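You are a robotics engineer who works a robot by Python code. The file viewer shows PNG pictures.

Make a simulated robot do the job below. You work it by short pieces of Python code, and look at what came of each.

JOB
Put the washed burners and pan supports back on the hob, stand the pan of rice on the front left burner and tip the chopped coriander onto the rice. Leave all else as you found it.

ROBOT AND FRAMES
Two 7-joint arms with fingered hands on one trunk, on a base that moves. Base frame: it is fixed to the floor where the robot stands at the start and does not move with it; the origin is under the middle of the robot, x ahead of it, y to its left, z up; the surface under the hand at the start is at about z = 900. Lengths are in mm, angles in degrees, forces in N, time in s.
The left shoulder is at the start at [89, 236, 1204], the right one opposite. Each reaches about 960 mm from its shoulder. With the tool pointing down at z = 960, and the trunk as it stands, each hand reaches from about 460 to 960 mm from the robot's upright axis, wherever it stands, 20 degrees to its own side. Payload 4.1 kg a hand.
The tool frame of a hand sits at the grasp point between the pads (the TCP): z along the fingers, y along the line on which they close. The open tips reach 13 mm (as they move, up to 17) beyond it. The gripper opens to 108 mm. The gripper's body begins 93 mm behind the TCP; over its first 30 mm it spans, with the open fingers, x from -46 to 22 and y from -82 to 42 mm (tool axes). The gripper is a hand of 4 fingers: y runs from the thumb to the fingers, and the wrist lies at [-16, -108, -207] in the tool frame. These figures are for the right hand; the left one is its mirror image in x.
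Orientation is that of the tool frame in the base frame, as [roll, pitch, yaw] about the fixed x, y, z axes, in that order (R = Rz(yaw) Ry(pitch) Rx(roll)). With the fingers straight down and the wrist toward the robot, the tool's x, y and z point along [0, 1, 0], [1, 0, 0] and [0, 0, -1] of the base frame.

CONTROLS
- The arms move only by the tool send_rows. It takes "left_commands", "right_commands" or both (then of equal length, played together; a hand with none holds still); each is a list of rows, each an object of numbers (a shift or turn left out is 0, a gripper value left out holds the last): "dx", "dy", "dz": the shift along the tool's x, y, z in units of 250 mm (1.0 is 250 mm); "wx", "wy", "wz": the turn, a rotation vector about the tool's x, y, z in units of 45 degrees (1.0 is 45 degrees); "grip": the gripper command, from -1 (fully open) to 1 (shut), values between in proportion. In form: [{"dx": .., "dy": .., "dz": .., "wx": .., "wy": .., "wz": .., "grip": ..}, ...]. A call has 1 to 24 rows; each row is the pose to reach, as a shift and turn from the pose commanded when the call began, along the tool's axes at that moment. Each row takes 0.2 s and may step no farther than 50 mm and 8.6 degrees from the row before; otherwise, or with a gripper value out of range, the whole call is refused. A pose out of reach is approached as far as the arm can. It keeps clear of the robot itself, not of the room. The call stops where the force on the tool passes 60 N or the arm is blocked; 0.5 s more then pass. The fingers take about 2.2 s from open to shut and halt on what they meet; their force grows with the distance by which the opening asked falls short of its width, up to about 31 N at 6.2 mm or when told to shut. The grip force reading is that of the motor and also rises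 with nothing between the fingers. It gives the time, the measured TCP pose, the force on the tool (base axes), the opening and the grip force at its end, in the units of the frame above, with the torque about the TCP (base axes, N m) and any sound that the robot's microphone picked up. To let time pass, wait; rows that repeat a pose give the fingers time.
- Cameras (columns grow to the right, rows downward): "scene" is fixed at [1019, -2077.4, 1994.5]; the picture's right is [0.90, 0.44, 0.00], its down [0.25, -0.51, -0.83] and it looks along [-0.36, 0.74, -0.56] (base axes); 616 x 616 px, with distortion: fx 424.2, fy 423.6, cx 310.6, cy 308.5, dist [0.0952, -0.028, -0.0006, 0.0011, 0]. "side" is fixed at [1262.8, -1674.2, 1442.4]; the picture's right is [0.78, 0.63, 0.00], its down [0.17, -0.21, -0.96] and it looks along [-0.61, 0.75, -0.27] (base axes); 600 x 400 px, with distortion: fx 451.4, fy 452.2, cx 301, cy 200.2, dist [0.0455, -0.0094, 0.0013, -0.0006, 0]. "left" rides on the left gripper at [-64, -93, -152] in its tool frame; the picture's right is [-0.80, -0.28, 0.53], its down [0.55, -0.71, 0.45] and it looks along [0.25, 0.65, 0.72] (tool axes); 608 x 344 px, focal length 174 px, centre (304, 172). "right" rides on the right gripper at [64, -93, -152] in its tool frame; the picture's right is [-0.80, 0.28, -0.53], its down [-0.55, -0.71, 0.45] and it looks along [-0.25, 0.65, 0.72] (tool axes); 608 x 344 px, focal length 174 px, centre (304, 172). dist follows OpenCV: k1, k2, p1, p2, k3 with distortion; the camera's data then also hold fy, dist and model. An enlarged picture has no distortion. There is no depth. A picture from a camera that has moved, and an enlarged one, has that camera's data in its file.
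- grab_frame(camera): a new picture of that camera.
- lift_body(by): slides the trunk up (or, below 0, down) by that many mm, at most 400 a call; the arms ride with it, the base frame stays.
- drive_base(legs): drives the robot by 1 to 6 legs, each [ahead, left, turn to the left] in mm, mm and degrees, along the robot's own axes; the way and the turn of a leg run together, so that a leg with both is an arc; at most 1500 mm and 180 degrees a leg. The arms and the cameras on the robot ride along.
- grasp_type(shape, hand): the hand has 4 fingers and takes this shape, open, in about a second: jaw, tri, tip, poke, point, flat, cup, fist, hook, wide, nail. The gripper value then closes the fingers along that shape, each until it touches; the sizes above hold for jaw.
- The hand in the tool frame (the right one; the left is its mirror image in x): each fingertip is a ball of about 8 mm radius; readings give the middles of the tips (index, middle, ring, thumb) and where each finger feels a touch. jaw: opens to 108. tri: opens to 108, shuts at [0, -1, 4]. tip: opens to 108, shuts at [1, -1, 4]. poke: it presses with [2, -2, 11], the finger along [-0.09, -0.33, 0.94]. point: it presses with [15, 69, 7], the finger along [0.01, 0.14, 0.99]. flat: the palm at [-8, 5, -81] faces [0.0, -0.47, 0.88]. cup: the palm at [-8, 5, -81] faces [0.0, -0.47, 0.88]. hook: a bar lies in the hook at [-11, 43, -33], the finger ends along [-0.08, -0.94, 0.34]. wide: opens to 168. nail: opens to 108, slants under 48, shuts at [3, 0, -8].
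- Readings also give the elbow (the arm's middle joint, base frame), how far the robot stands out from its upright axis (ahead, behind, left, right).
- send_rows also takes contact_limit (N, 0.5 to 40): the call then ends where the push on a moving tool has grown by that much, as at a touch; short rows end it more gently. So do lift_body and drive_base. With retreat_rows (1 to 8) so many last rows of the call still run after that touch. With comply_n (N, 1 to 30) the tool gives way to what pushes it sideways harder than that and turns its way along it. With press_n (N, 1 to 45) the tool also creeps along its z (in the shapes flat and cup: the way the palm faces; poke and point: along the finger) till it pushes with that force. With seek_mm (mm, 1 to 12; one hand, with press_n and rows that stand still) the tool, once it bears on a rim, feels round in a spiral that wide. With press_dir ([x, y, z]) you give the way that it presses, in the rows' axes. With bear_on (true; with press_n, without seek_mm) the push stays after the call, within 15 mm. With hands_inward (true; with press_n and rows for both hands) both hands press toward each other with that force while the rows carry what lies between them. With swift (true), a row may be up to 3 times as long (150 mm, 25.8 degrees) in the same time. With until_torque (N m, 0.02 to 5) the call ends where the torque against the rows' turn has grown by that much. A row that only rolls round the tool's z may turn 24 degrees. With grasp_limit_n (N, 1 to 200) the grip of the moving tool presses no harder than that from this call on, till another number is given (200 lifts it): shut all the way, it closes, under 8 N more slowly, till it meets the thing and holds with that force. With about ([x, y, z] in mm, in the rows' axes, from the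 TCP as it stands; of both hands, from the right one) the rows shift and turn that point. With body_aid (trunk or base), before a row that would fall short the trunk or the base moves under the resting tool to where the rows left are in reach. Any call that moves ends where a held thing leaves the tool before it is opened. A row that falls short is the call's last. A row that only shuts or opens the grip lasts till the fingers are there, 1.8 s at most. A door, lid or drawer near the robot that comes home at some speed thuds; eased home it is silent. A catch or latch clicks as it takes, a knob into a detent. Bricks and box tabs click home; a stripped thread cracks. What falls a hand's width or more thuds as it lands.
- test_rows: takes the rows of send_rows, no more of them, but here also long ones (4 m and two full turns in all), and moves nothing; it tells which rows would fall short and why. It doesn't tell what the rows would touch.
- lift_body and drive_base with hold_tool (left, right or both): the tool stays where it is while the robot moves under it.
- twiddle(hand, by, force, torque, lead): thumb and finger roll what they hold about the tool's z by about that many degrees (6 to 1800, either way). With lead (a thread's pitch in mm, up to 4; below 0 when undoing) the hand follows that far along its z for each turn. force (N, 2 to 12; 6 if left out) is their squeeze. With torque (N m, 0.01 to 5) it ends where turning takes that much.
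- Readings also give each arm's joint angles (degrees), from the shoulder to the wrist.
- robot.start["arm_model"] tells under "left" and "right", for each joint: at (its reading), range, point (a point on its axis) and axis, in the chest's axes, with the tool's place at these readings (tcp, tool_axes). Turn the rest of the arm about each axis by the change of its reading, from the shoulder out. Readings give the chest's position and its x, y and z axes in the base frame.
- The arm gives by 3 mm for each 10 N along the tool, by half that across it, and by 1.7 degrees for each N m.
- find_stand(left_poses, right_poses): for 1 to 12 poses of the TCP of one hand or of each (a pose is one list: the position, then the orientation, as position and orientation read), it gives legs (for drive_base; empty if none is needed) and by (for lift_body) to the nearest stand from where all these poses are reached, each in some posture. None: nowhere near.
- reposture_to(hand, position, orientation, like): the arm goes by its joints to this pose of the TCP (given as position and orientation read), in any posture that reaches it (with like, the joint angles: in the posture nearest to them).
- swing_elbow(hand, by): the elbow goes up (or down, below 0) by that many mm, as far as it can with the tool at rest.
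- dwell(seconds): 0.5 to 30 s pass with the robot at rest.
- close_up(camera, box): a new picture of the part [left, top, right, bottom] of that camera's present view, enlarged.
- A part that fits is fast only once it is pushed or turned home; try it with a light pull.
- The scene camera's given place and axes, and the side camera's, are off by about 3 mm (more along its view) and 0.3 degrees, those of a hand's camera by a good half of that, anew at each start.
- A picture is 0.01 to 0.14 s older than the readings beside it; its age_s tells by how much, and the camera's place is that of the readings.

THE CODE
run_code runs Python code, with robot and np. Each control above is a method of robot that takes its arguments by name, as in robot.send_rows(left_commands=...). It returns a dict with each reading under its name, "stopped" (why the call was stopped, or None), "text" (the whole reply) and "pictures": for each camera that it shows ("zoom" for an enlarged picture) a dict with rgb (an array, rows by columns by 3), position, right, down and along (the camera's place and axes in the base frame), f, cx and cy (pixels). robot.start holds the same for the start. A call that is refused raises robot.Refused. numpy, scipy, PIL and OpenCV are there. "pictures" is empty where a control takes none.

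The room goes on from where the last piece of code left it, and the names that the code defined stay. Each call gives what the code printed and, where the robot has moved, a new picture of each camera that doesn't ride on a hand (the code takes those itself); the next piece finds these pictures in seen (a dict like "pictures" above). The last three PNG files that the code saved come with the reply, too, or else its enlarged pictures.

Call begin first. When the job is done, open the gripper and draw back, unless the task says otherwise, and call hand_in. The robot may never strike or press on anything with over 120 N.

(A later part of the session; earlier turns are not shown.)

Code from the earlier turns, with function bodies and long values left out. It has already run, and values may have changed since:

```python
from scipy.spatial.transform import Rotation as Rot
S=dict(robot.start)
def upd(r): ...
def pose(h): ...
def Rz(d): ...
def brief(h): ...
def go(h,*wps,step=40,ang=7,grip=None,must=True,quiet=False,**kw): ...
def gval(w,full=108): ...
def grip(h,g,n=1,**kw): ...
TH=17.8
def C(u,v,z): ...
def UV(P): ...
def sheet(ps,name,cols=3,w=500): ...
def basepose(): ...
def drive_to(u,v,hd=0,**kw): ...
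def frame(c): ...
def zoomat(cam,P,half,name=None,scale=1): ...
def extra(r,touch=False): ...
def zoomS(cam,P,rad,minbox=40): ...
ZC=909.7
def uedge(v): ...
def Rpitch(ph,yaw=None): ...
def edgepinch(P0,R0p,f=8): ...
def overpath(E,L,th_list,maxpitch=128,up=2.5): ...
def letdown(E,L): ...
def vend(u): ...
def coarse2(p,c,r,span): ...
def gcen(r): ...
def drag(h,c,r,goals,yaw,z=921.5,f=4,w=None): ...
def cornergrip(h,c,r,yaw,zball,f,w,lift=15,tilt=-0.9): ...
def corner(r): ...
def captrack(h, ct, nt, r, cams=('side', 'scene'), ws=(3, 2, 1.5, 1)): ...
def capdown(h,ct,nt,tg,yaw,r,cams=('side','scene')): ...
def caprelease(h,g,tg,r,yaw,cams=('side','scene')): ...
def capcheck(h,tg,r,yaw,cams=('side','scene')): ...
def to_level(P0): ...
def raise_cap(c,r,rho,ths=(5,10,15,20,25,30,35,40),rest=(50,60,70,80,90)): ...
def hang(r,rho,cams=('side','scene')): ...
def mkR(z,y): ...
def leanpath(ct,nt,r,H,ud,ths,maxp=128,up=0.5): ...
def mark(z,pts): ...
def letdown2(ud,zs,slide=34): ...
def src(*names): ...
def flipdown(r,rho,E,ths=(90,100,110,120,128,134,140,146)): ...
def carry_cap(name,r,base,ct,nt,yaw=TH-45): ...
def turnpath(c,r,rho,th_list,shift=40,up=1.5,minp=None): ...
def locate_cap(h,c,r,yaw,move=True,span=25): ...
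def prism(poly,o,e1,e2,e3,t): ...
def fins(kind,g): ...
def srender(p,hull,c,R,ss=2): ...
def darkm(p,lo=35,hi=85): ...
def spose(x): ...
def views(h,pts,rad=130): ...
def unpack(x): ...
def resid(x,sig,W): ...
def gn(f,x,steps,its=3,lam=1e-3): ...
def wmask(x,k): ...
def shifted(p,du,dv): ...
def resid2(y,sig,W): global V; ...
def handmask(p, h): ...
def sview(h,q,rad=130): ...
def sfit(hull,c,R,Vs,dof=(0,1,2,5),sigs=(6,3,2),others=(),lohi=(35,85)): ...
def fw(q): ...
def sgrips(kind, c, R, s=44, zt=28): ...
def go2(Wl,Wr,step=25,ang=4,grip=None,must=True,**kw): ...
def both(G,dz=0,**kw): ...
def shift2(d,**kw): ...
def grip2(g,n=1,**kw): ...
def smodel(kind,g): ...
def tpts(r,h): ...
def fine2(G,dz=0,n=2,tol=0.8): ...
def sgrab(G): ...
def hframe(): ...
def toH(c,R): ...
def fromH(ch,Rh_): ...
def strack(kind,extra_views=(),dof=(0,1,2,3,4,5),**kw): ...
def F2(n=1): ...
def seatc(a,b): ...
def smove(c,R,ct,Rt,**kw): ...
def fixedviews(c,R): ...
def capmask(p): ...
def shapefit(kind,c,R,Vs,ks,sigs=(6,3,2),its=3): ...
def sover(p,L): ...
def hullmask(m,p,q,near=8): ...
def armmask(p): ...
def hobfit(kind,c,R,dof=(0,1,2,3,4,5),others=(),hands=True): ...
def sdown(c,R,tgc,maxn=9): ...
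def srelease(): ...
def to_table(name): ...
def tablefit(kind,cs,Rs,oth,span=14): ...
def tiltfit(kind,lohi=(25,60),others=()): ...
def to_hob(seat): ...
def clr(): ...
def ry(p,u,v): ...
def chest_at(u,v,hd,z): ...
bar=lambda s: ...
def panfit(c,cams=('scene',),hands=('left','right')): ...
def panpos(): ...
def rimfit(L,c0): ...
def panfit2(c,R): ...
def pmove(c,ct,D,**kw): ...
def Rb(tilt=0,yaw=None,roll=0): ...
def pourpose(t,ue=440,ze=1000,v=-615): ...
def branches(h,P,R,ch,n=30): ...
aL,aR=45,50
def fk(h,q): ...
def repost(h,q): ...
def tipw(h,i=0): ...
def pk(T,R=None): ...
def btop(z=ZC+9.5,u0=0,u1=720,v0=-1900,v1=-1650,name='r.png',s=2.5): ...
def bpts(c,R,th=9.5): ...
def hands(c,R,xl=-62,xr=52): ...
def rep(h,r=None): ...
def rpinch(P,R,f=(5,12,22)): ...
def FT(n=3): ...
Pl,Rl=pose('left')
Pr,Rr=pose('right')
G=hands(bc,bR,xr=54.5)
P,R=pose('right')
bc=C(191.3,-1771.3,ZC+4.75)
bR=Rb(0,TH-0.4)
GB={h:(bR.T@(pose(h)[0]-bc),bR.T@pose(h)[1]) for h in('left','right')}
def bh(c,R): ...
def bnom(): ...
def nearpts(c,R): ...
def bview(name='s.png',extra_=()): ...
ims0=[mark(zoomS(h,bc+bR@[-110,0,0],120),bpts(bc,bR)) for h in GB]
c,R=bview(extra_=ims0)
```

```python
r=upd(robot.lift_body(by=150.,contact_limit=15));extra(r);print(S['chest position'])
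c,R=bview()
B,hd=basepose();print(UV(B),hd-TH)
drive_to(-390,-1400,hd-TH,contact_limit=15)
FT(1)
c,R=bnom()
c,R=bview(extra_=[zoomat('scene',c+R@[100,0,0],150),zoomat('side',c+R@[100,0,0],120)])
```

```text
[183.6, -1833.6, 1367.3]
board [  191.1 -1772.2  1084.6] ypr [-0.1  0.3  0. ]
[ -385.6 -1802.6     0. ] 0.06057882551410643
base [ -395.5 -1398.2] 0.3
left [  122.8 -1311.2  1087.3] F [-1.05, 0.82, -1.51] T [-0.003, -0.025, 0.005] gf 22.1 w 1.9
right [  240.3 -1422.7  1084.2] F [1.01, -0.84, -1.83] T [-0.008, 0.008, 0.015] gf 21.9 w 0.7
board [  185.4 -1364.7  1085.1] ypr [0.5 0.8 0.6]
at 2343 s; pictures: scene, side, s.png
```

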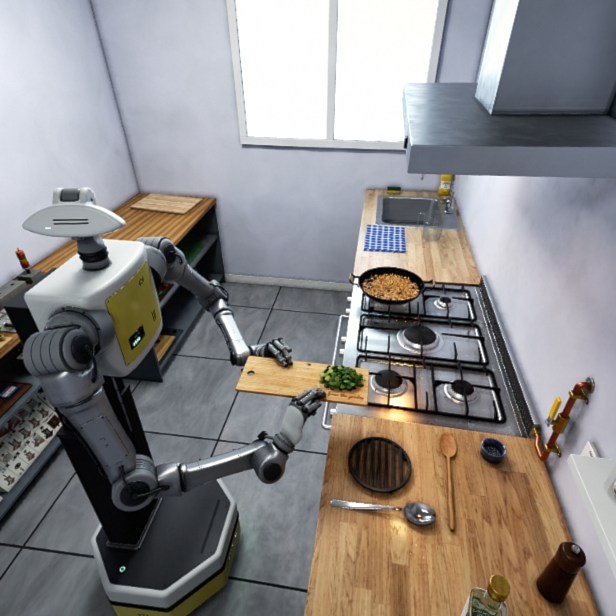

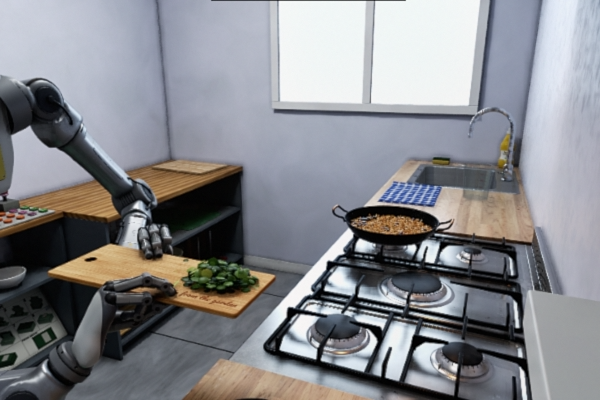

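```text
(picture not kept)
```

```python
drive_to(-395,-645,0.3,contact_limit=15)
FT(1)
c,R=bnom()
c,R=bview(extra_=[zoomat('scene',C(380,-600,1020),230),zoomat('side',C(380,-600,1040),170)])
for h in GB: brief(h)
```

```text
base [-397.1 -647.2] 0.6
left [ 120.7 -559.8 1086.5] F [-0.26, 0.18, -1.34] T [-0.016, 0.031, 0.005] gf 22.3 w 1.0
right [ 240.2 -672.8 1085.1] F [0.26, 0.17, -2.08] T [-0.027, -0.018, -0.01] gf 22.0 w 1.4
board [ 184.3 -614.1 1085.2] ypr [0.6 0.3 0.2]
left P [ 286.1 -496.1 1086.5] O [90.1  0.1 63. ] F [-0.2 -0.8 -1.9] T [-0.03, 0.04, 0.0] w 1.0 gf 22.3 q [  8  41 -54 112  43  46 -16]
right P [ 434.4 -567.2 1085.1] O [ 90.    0.1 157.9] F [ 1.1 -0.5 -2.3] T [-0.01, -0.01, -0.02] w 1.4 gf 22.0 q [ 14  13 -30  81  -3  45  27]
at 2360 s; pictures: scene, side, s.png
```

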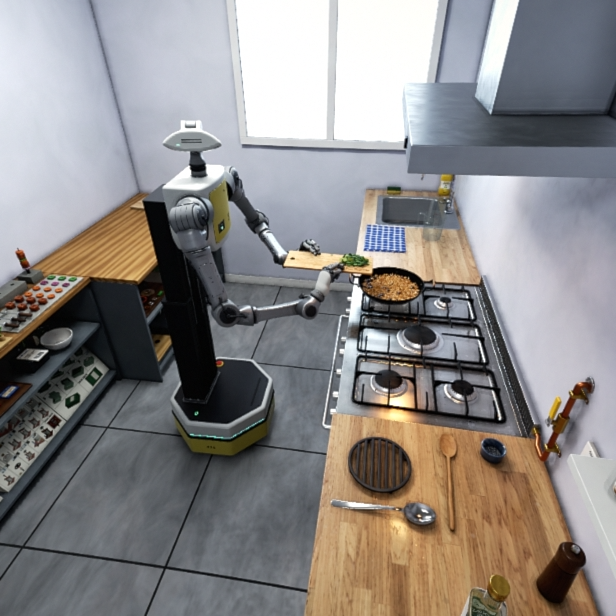

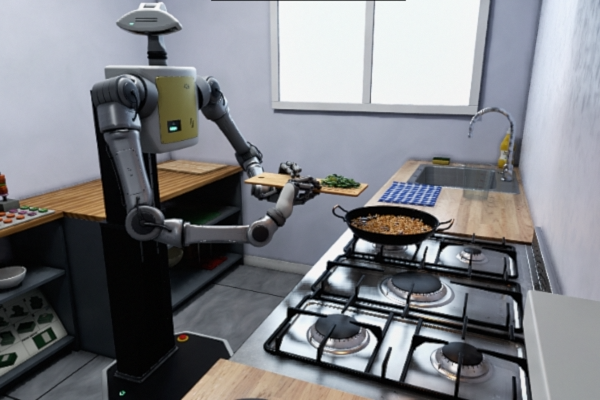

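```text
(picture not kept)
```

```python
VB=-605
def ppose(t,ue=432,ze=1000,v=None):
    R=Rb(t,TH);return C(ue,VB if v is None else v,ze)-R@[190,0,0],R
def bgo(poses,step=5,ang=0.8,**kw):
    Gs=[bh(*p) for p in poses];return go2([g['left'] for g in Gs],[g['right'] for g in Gs],step=step,ang=ang,**kw)
def pview(name='s.png'):
    c,R=bnom();print('far edge',np.round(UV(c+R@[190,0,0]),1),'ypr',np.round(Rot.from_matrix(Rz(-TH)@R).as_euler('ZYX',degrees=True),1),[np.round(S[h+'_joint angles']).astype(int).tolist() for h in GB],[S[h+'_contact_force'] for h in GB])
    a=zoomat('scene',C(430,-600,1010),200);b=zoomat('side',C(430,-600,1020),140)
    sheet([a,b],name,2,950);return a,b
bgo([ppose(0,432,1085),ppose(8,432,1052),ppose(17,432,1020)],step=4,ang=0.7)
pview()
```

```text
far edge [ 431.4 -602.9 1020.9] ypr [ 0.7 17.   0.4] [[9, 38, -41, 116, 61, 23, -16], [19, 12, -30, 77, 1, 31, 36]] [[-1.7, 1.0, -1.3], [2.9, -0.6, -2.8]]
at 2369 s; pictures: scene, side, s.png
```

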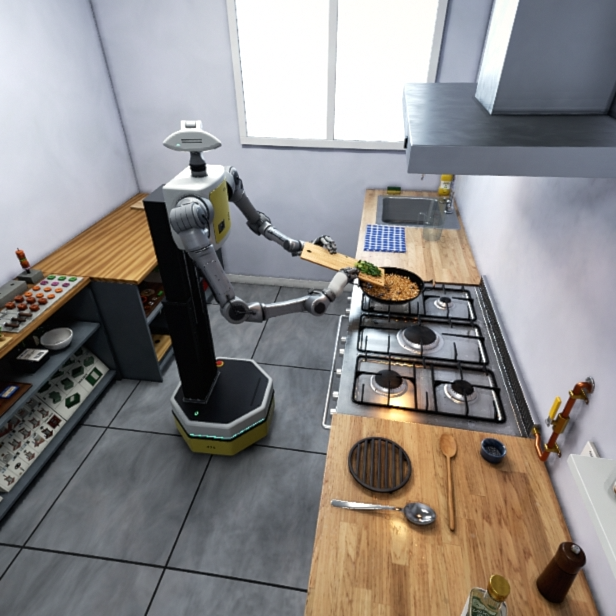

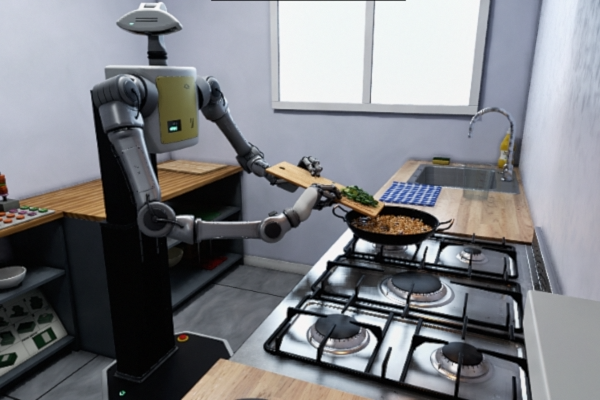

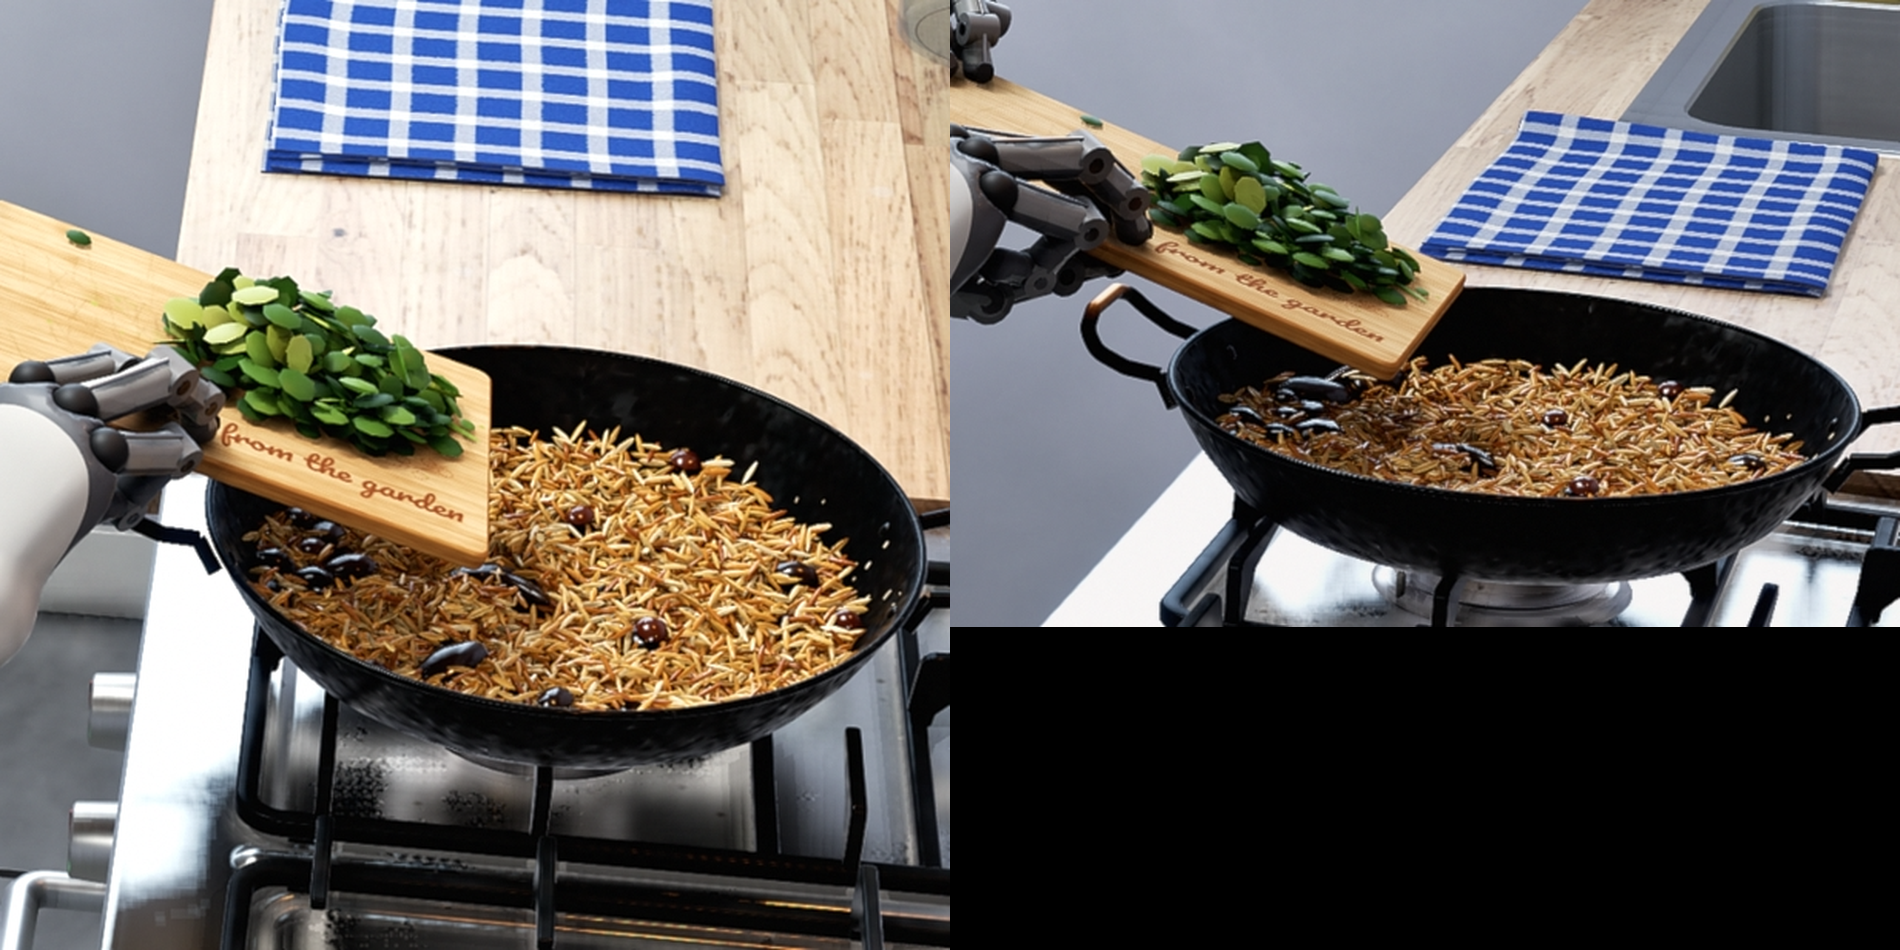

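```python
def ppose(t,ue=440,ze=1000,v=None,roll=2):
    R=Rb(t,TH,roll);return C(ue,VB if v is None else v,ze)-R@[190,0,0],R
VB=-602
bgo([ppose(22,442,1006),ppose(27,442,997)],step=3,ang=0.5)
robot.dwell(seconds=1)
pview()
```

```text
far edge [ 441.8 -605.5  995.4] ypr [-1.3 27.1  1. ] [[5, 22, -19, 119, 62, -11, -17], [20, 12, -30, 79, 3, 20, 41]] [[-0.9, 1.1, -1.0], [2.2, -0.6, -2.7]]
at 2376 s; pictures: scene, side, s.png
```

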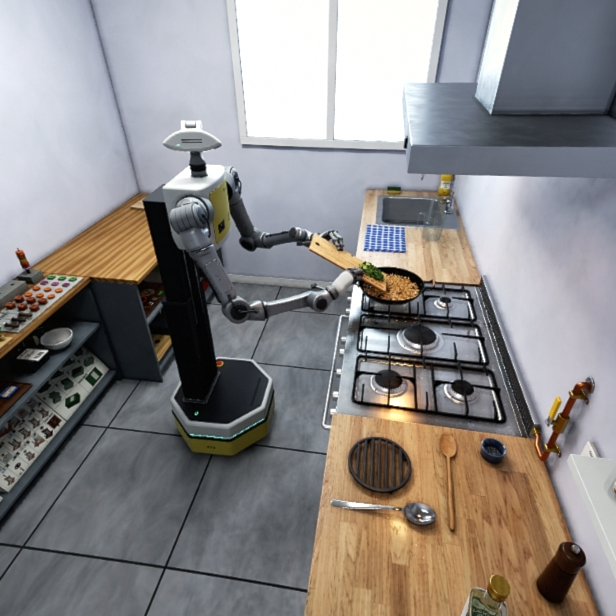

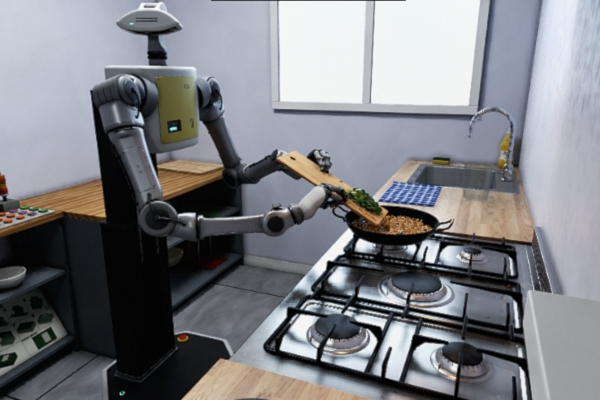

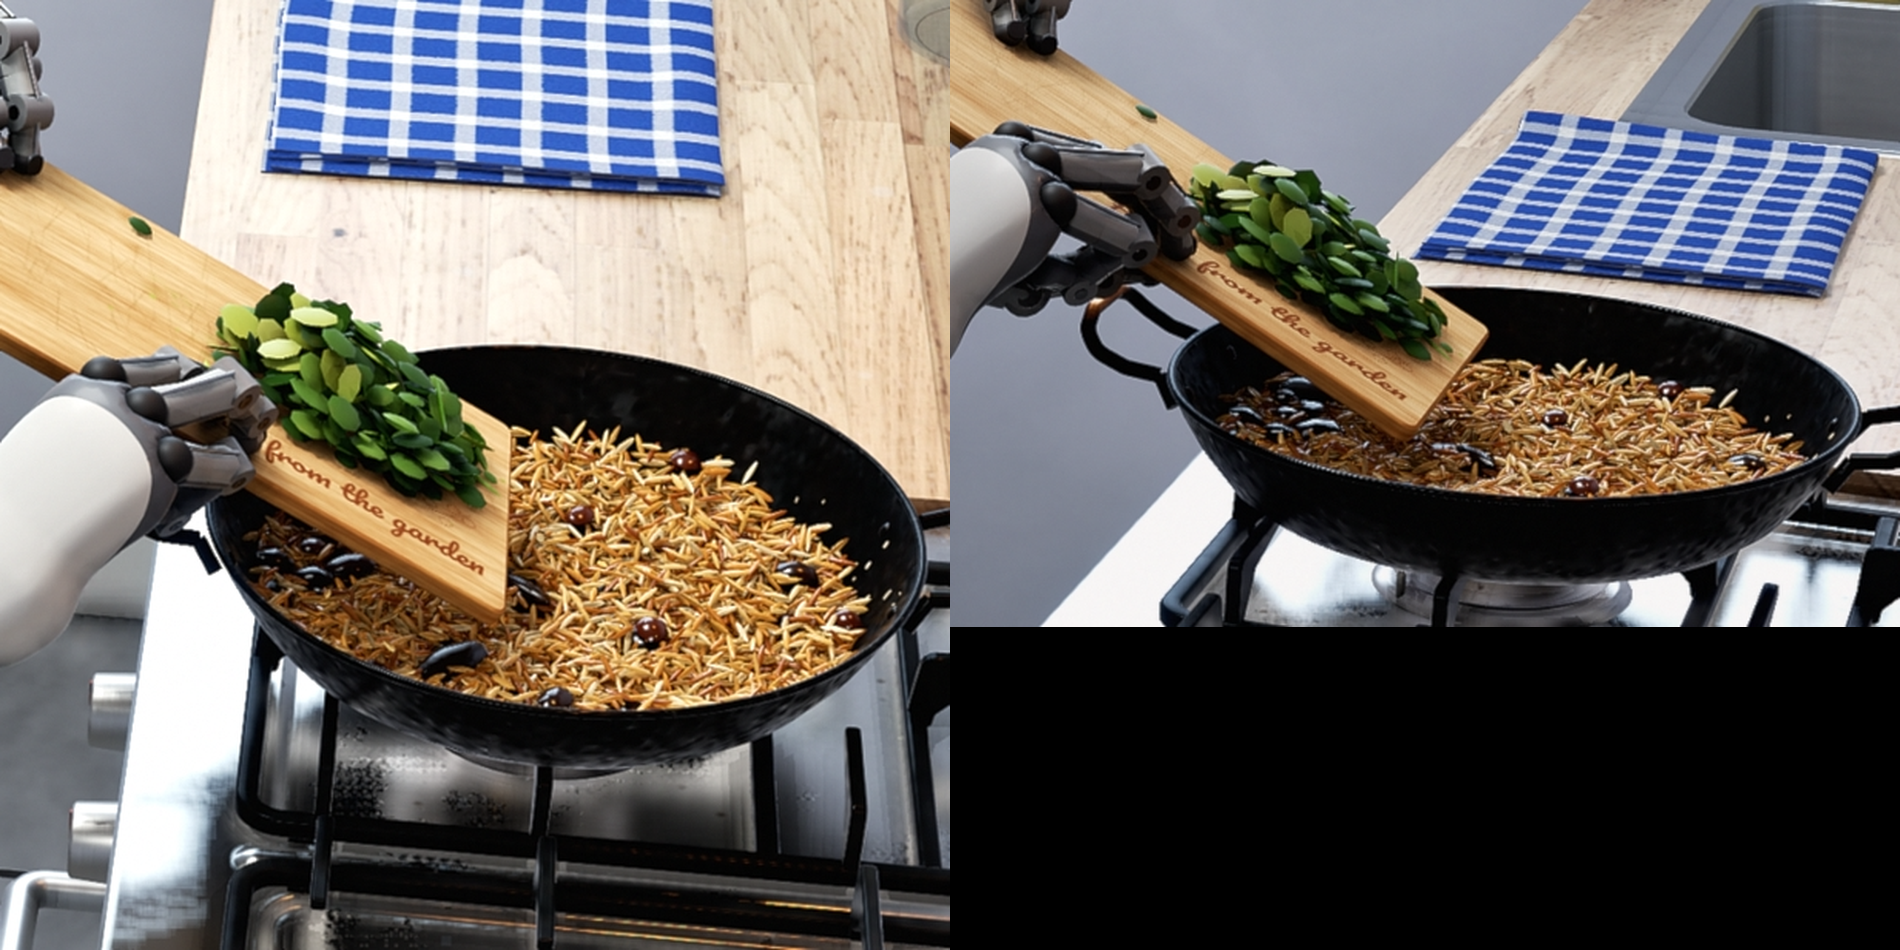

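```python
bgo([ppose(34,440,998)],step=3,ang=0.4)
robot.dwell(seconds=1.5)
pview()
```

```text
far edge [ 441.3 -602.5  998.8] ypr [-0.3 33.8  1.9] [[7, 12, -12, 122, 49, -28, -4], [21, 14, -30, 84, 4, 9, 46]] [[1.4, 0.3, -1.9], [-0.1, -0.3, -1.3]]
at 2381 s; pictures: scene, side, s.png
```

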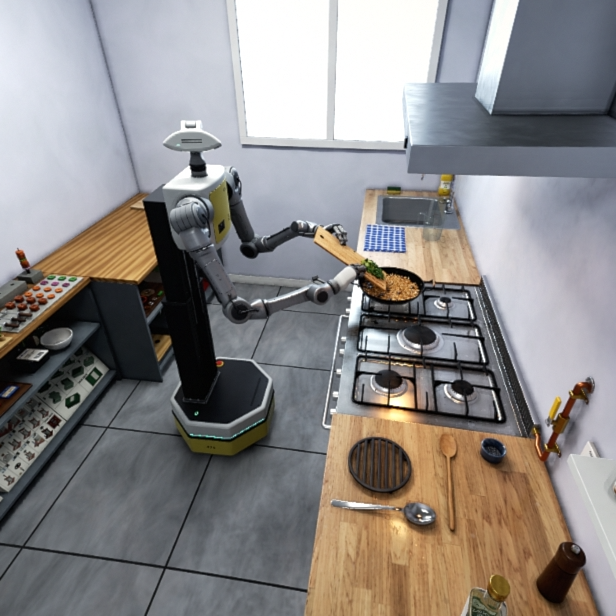

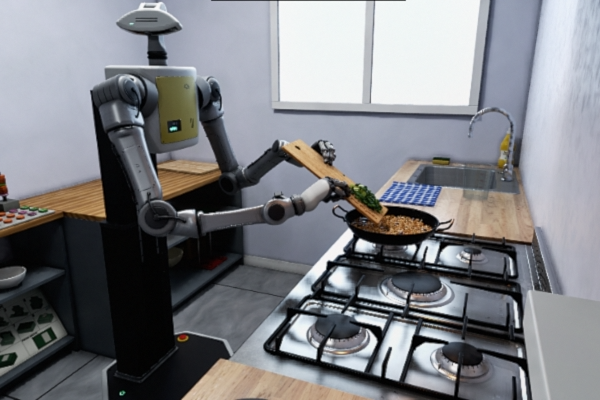

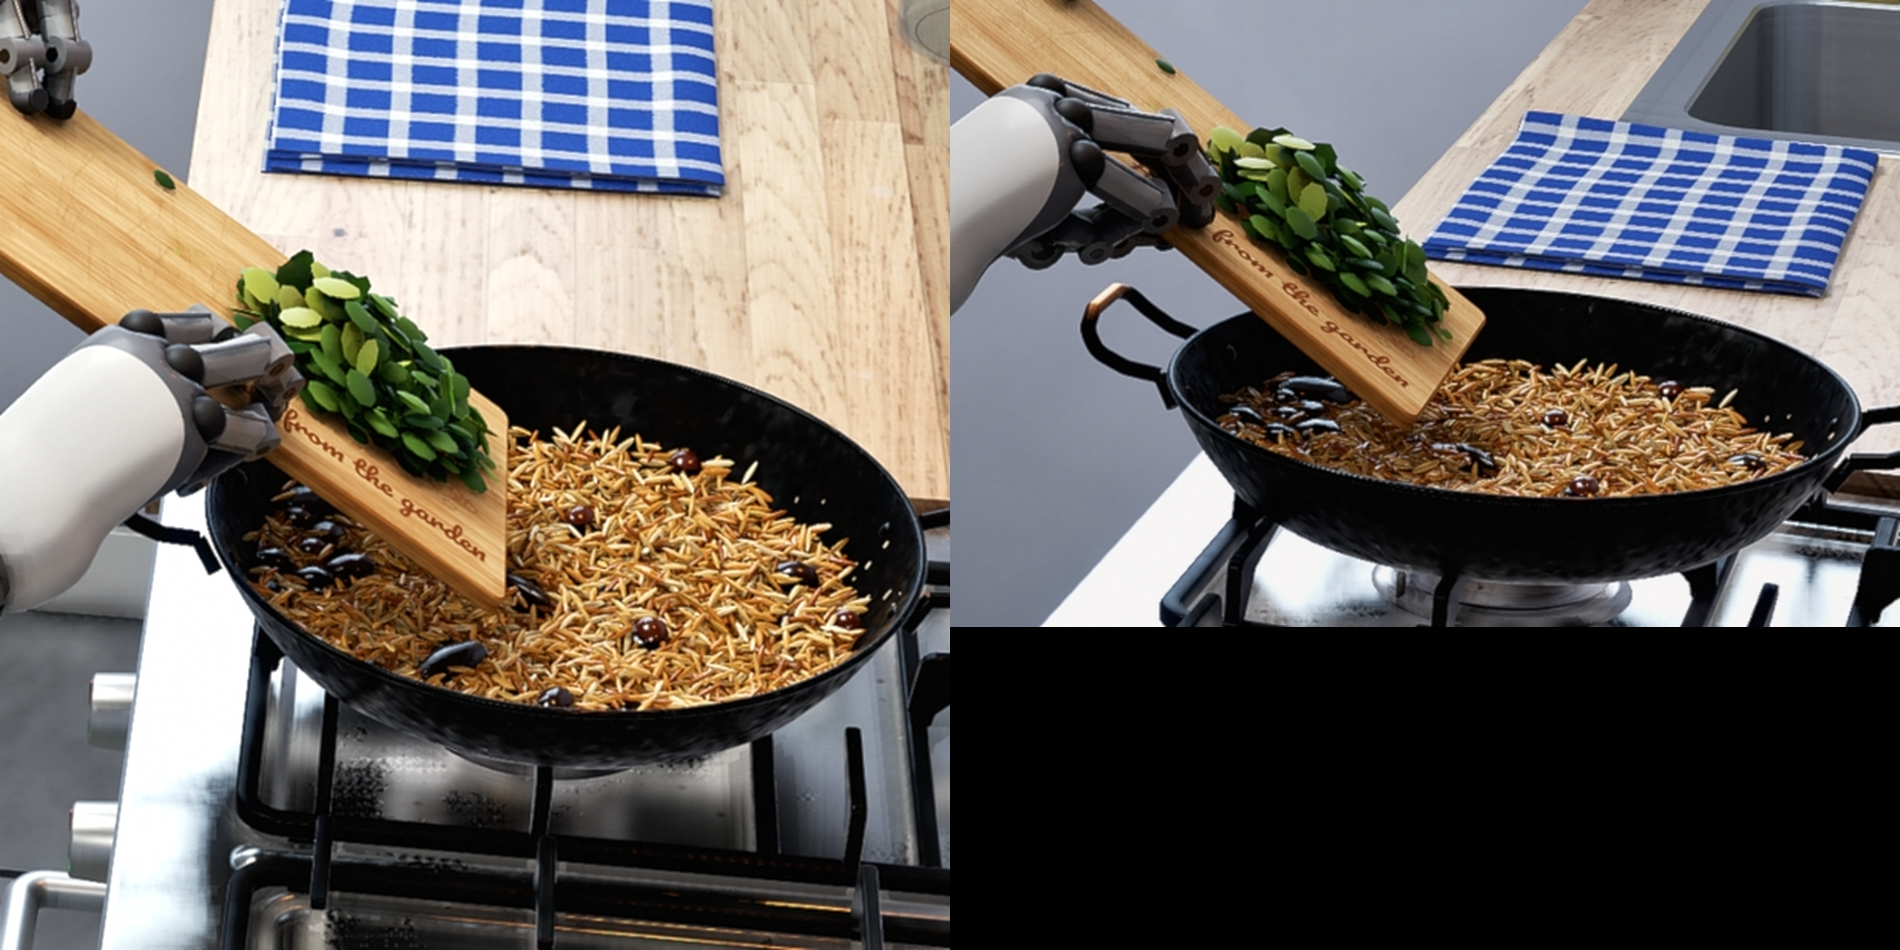

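```python
bgo([ppose(41,438,997)],step=3,ang=0.35)
robot.dwell(seconds=1.5)
pview()
```

```text
far edge [ 436.  -600.9  995.5] ypr [ 0.8 41.4  3.2] [[12, 13, -11, 122, 39, -36, 12], [23, 15, -31, 88, 6, -1, 50]] [[0.3, 0.1, -1.3], [0.0, 0.4, -1.9]]
at 2388 s; pictures: scene, side, s.png
```

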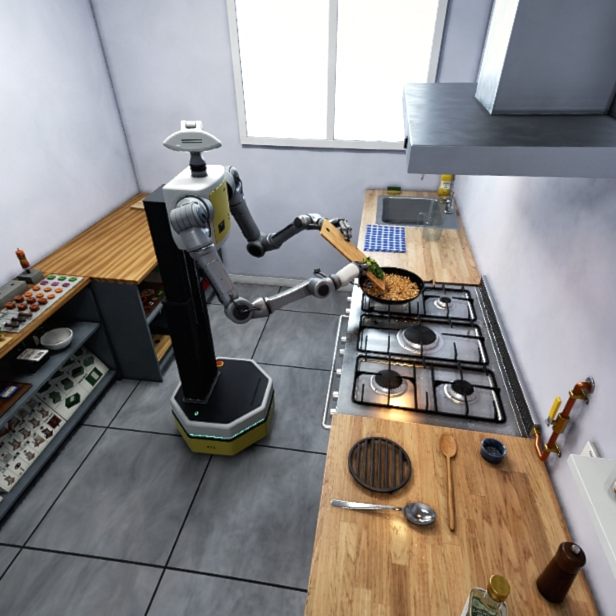

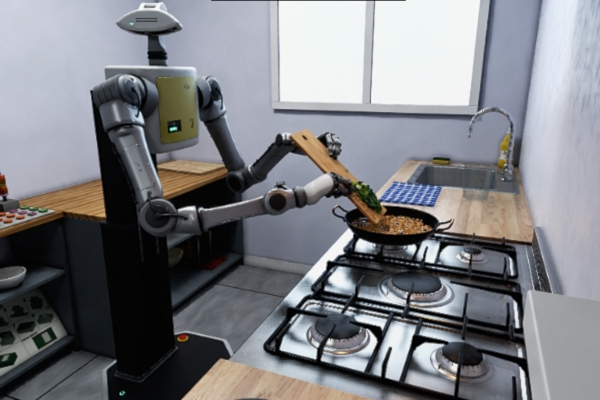

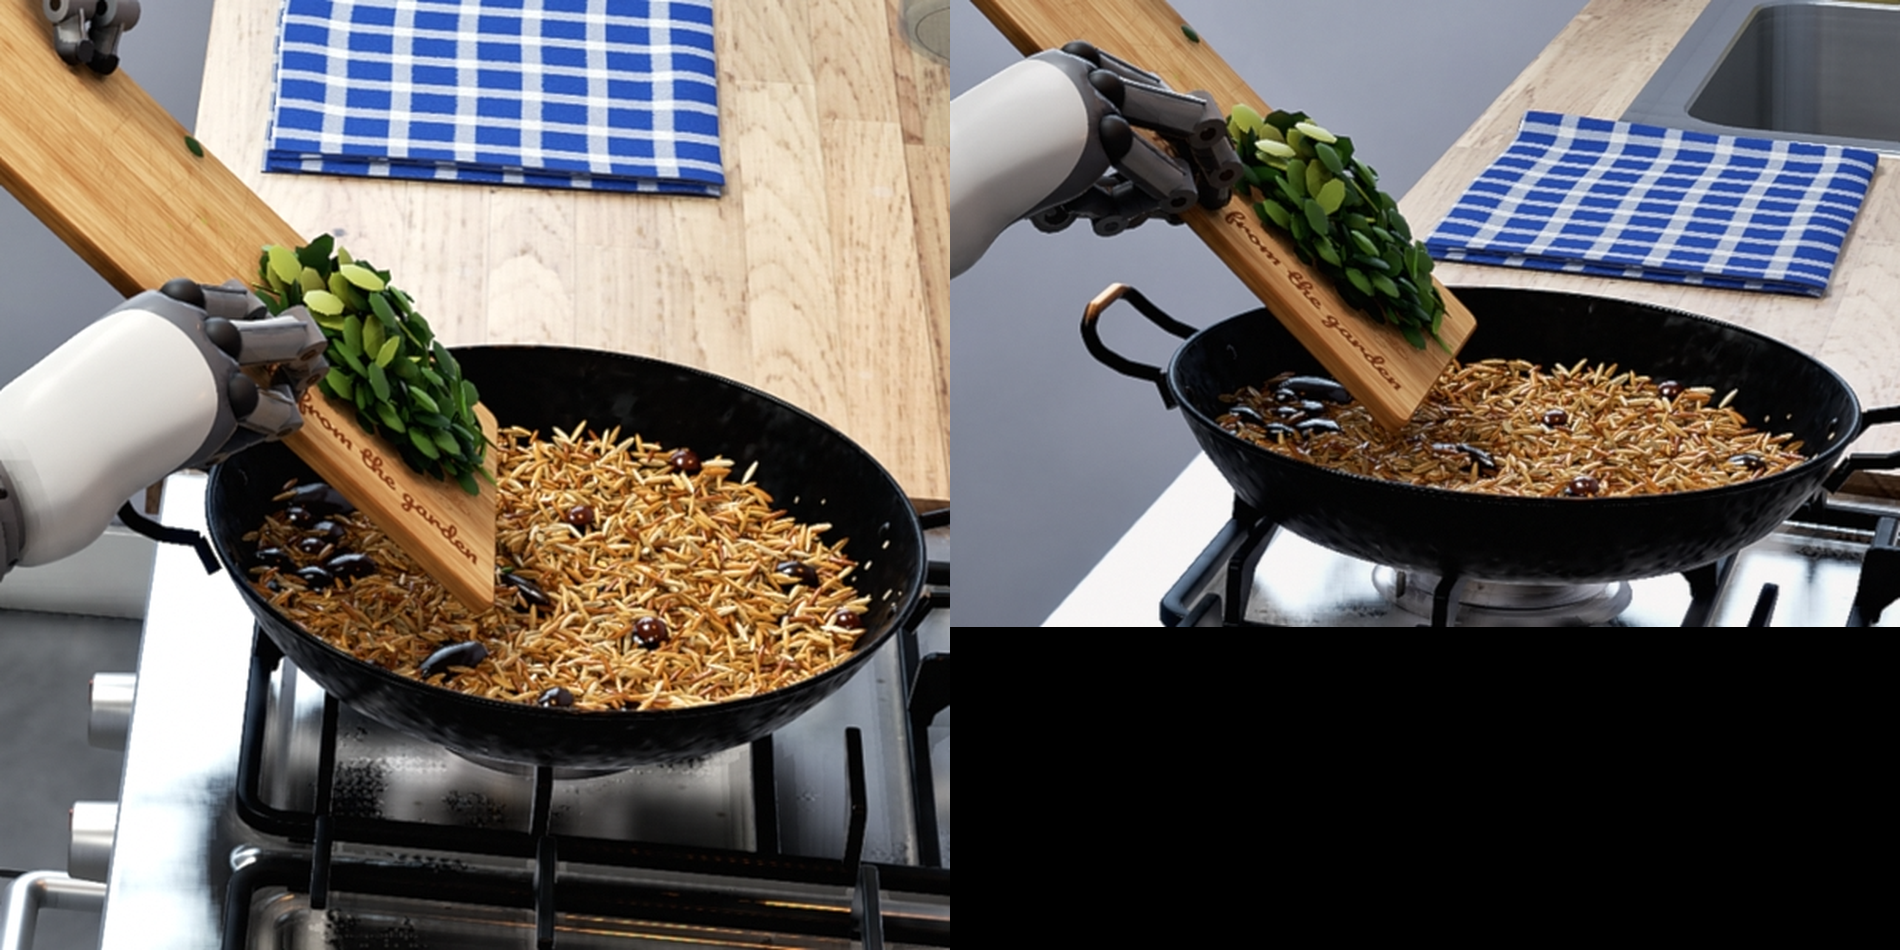

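```python
bgo([ppose(48,436,997,roll=1.5)],step=3,ang=0.3)
robot.dwell(seconds=2)
pview()
```

```text
far edge [ 437.3 -601.7  998.7] ypr [ 0.2 47.9  1.2] [[18, 12, -9, 121, 35, -47, 21], [26, 19, -32, 91, 10, -11, 56]] [[-0.4, 0.4, 0.3], [1.8, -1.7, -2.8]]
at 2396 s; pictures: scene, side, s.png
```

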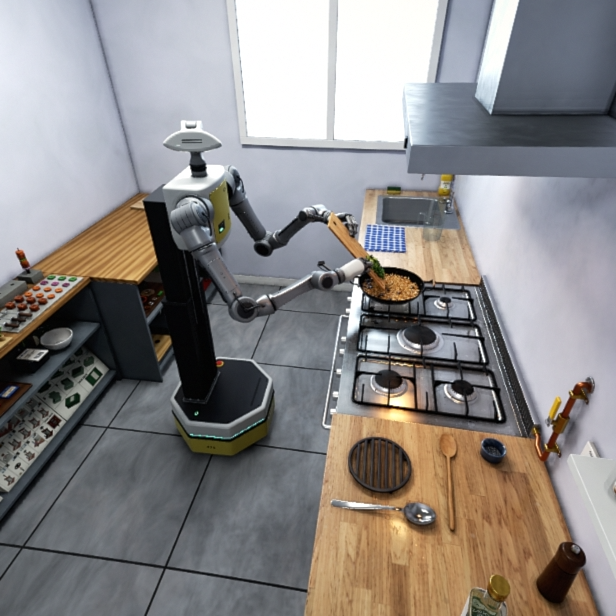

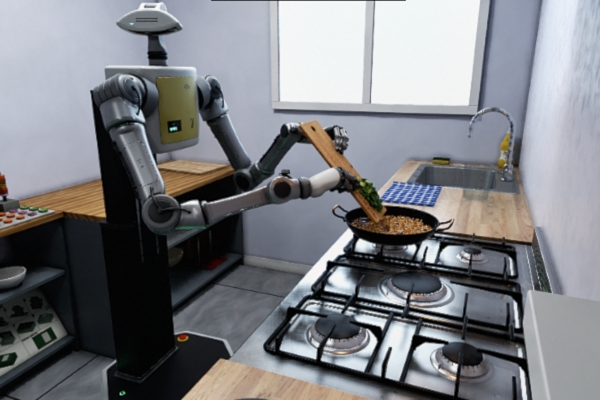

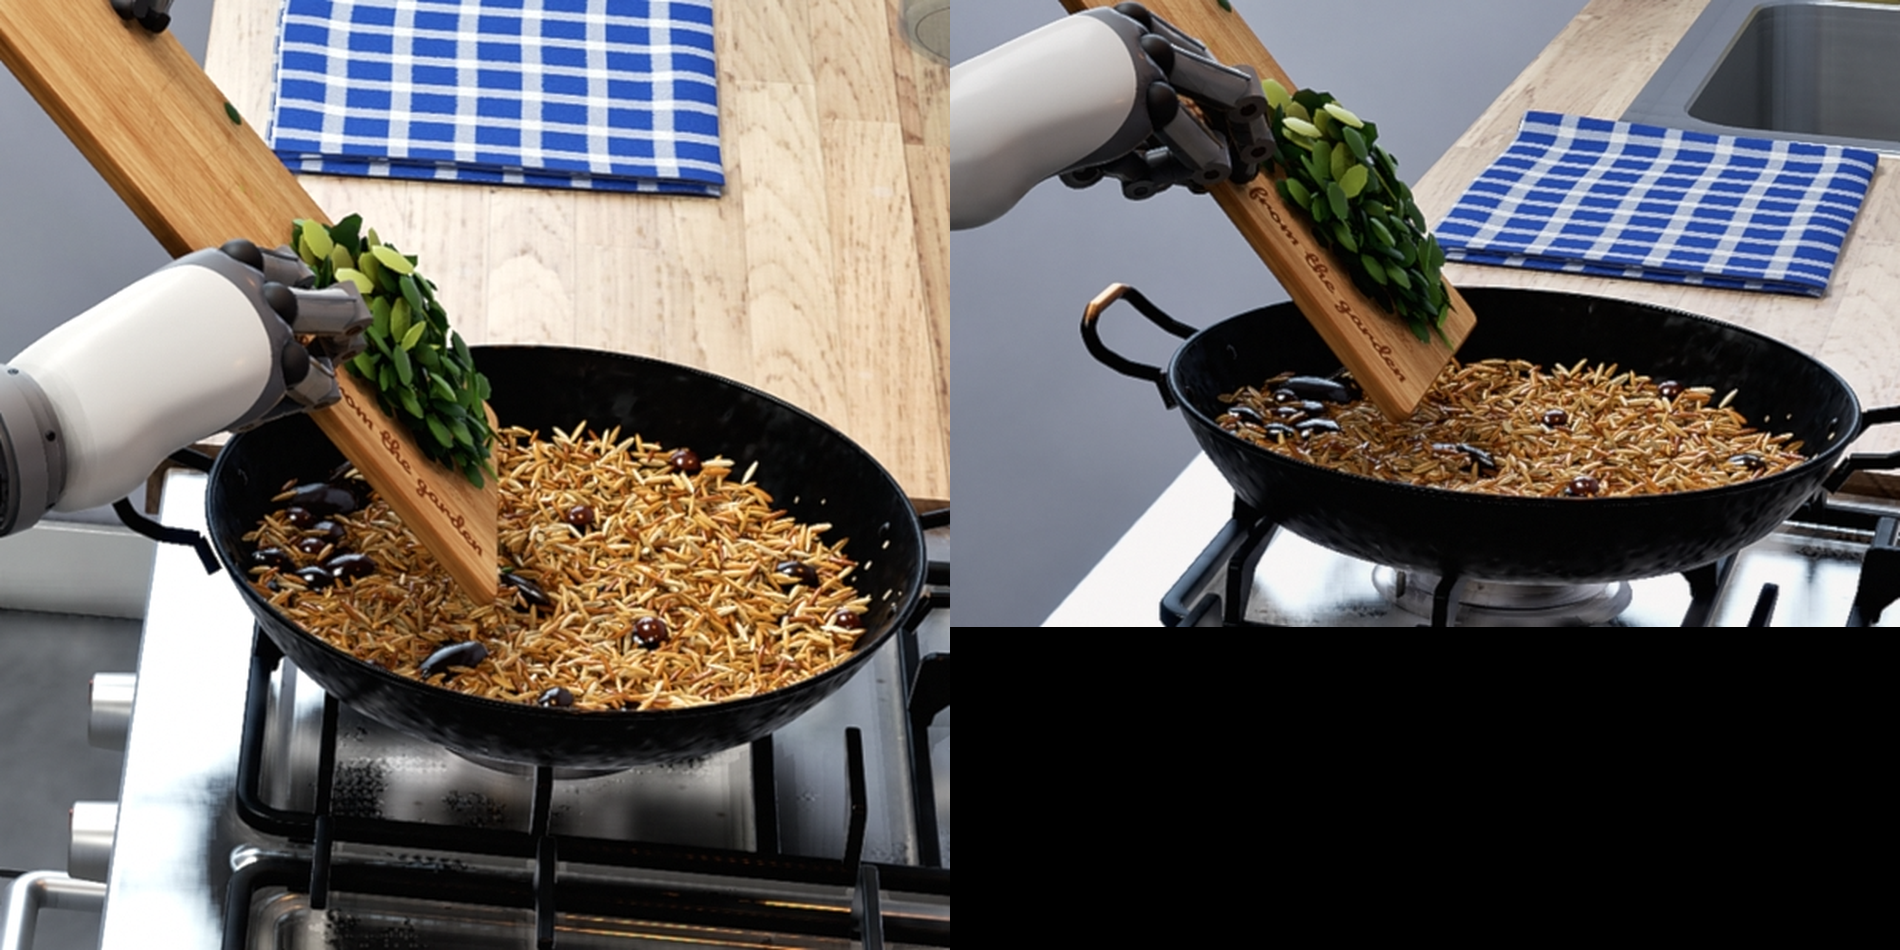

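```python
bgo([ppose(57,440,996,roll=1)],step=3,ang=0.35)
robot.dwell(seconds=2)
pview()
```

```text
far edge [ 440.2 -602.8  995.9] ypr [-0.6 56.7  0.4] [[26, 13, -7, 117, 35, -57, 29], [32, 22, -35, 91, 17, -20, 60]] [[-0.1, 0.8, -1.3], [0.1, -0.4, -2.2]]
at 2404 s; pictures: scene, side, s.png
```

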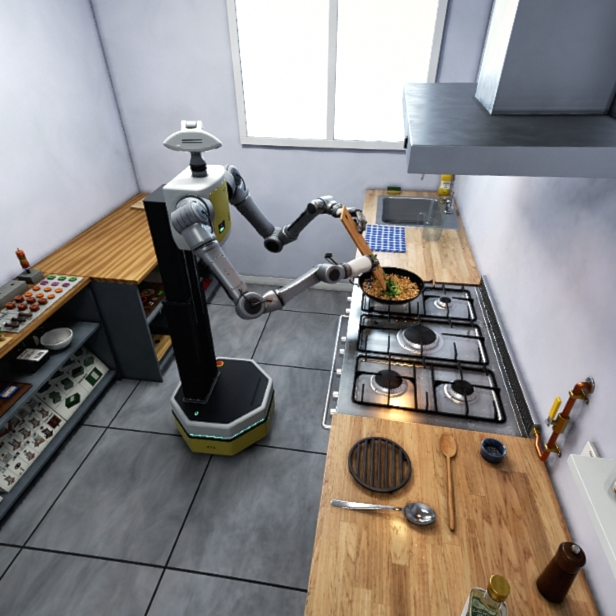

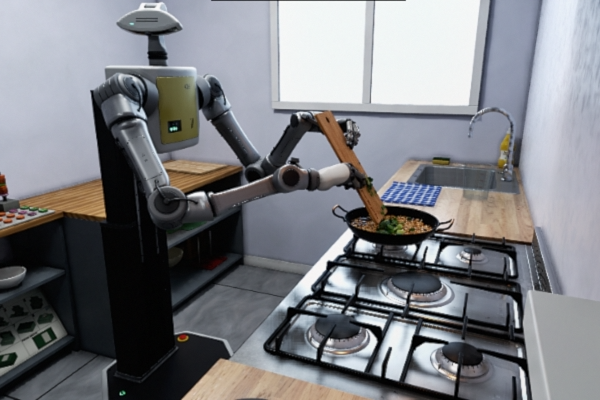

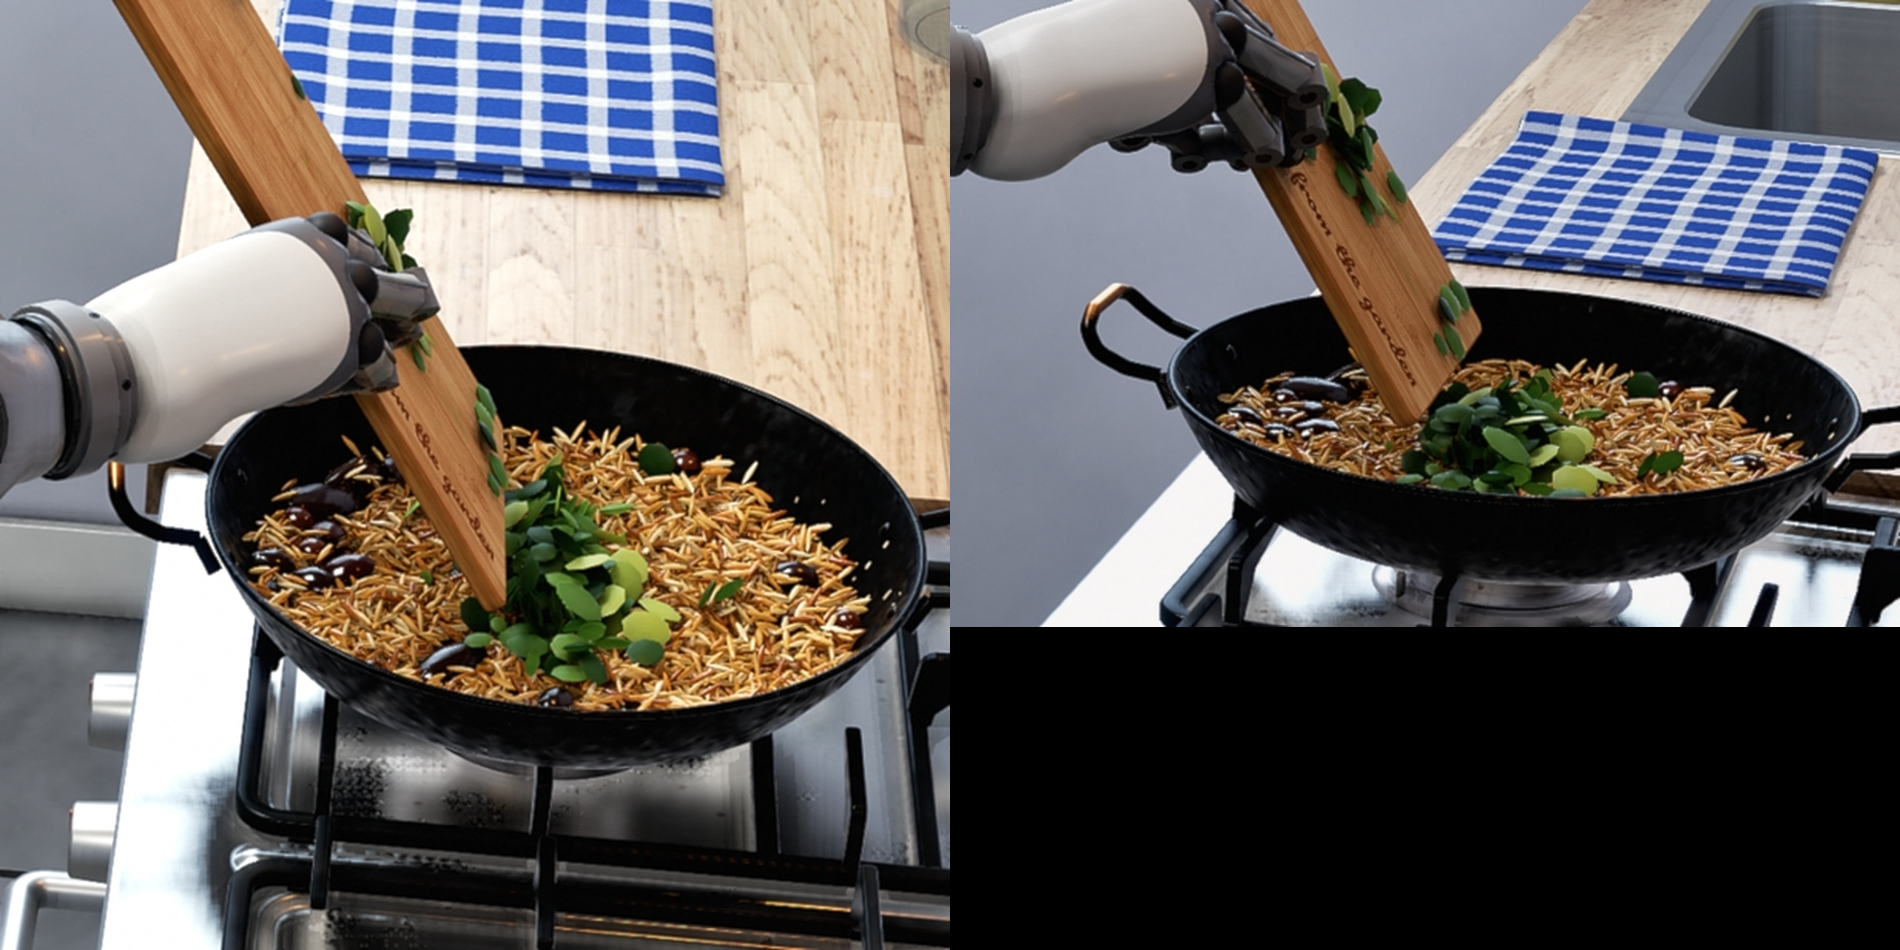

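```python
bgo([ppose(68,440,1000,v=-606,roll=1)],step=3,ang=0.4)
robot.dwell(seconds=2)
pview()
```

```text
far edge [ 439.3 -606.3 1000. ] ypr [-0.3 68.2  0.9] [[38, 15, -6, 108, 37, -67, 38], [40, 28, -39, 90, 28, -28, 67]] [[-1.1, 0.4, -1.0], [1.2, -0.4, -2.2]]
at 2414 s; pictures: scene, side, s.png
```

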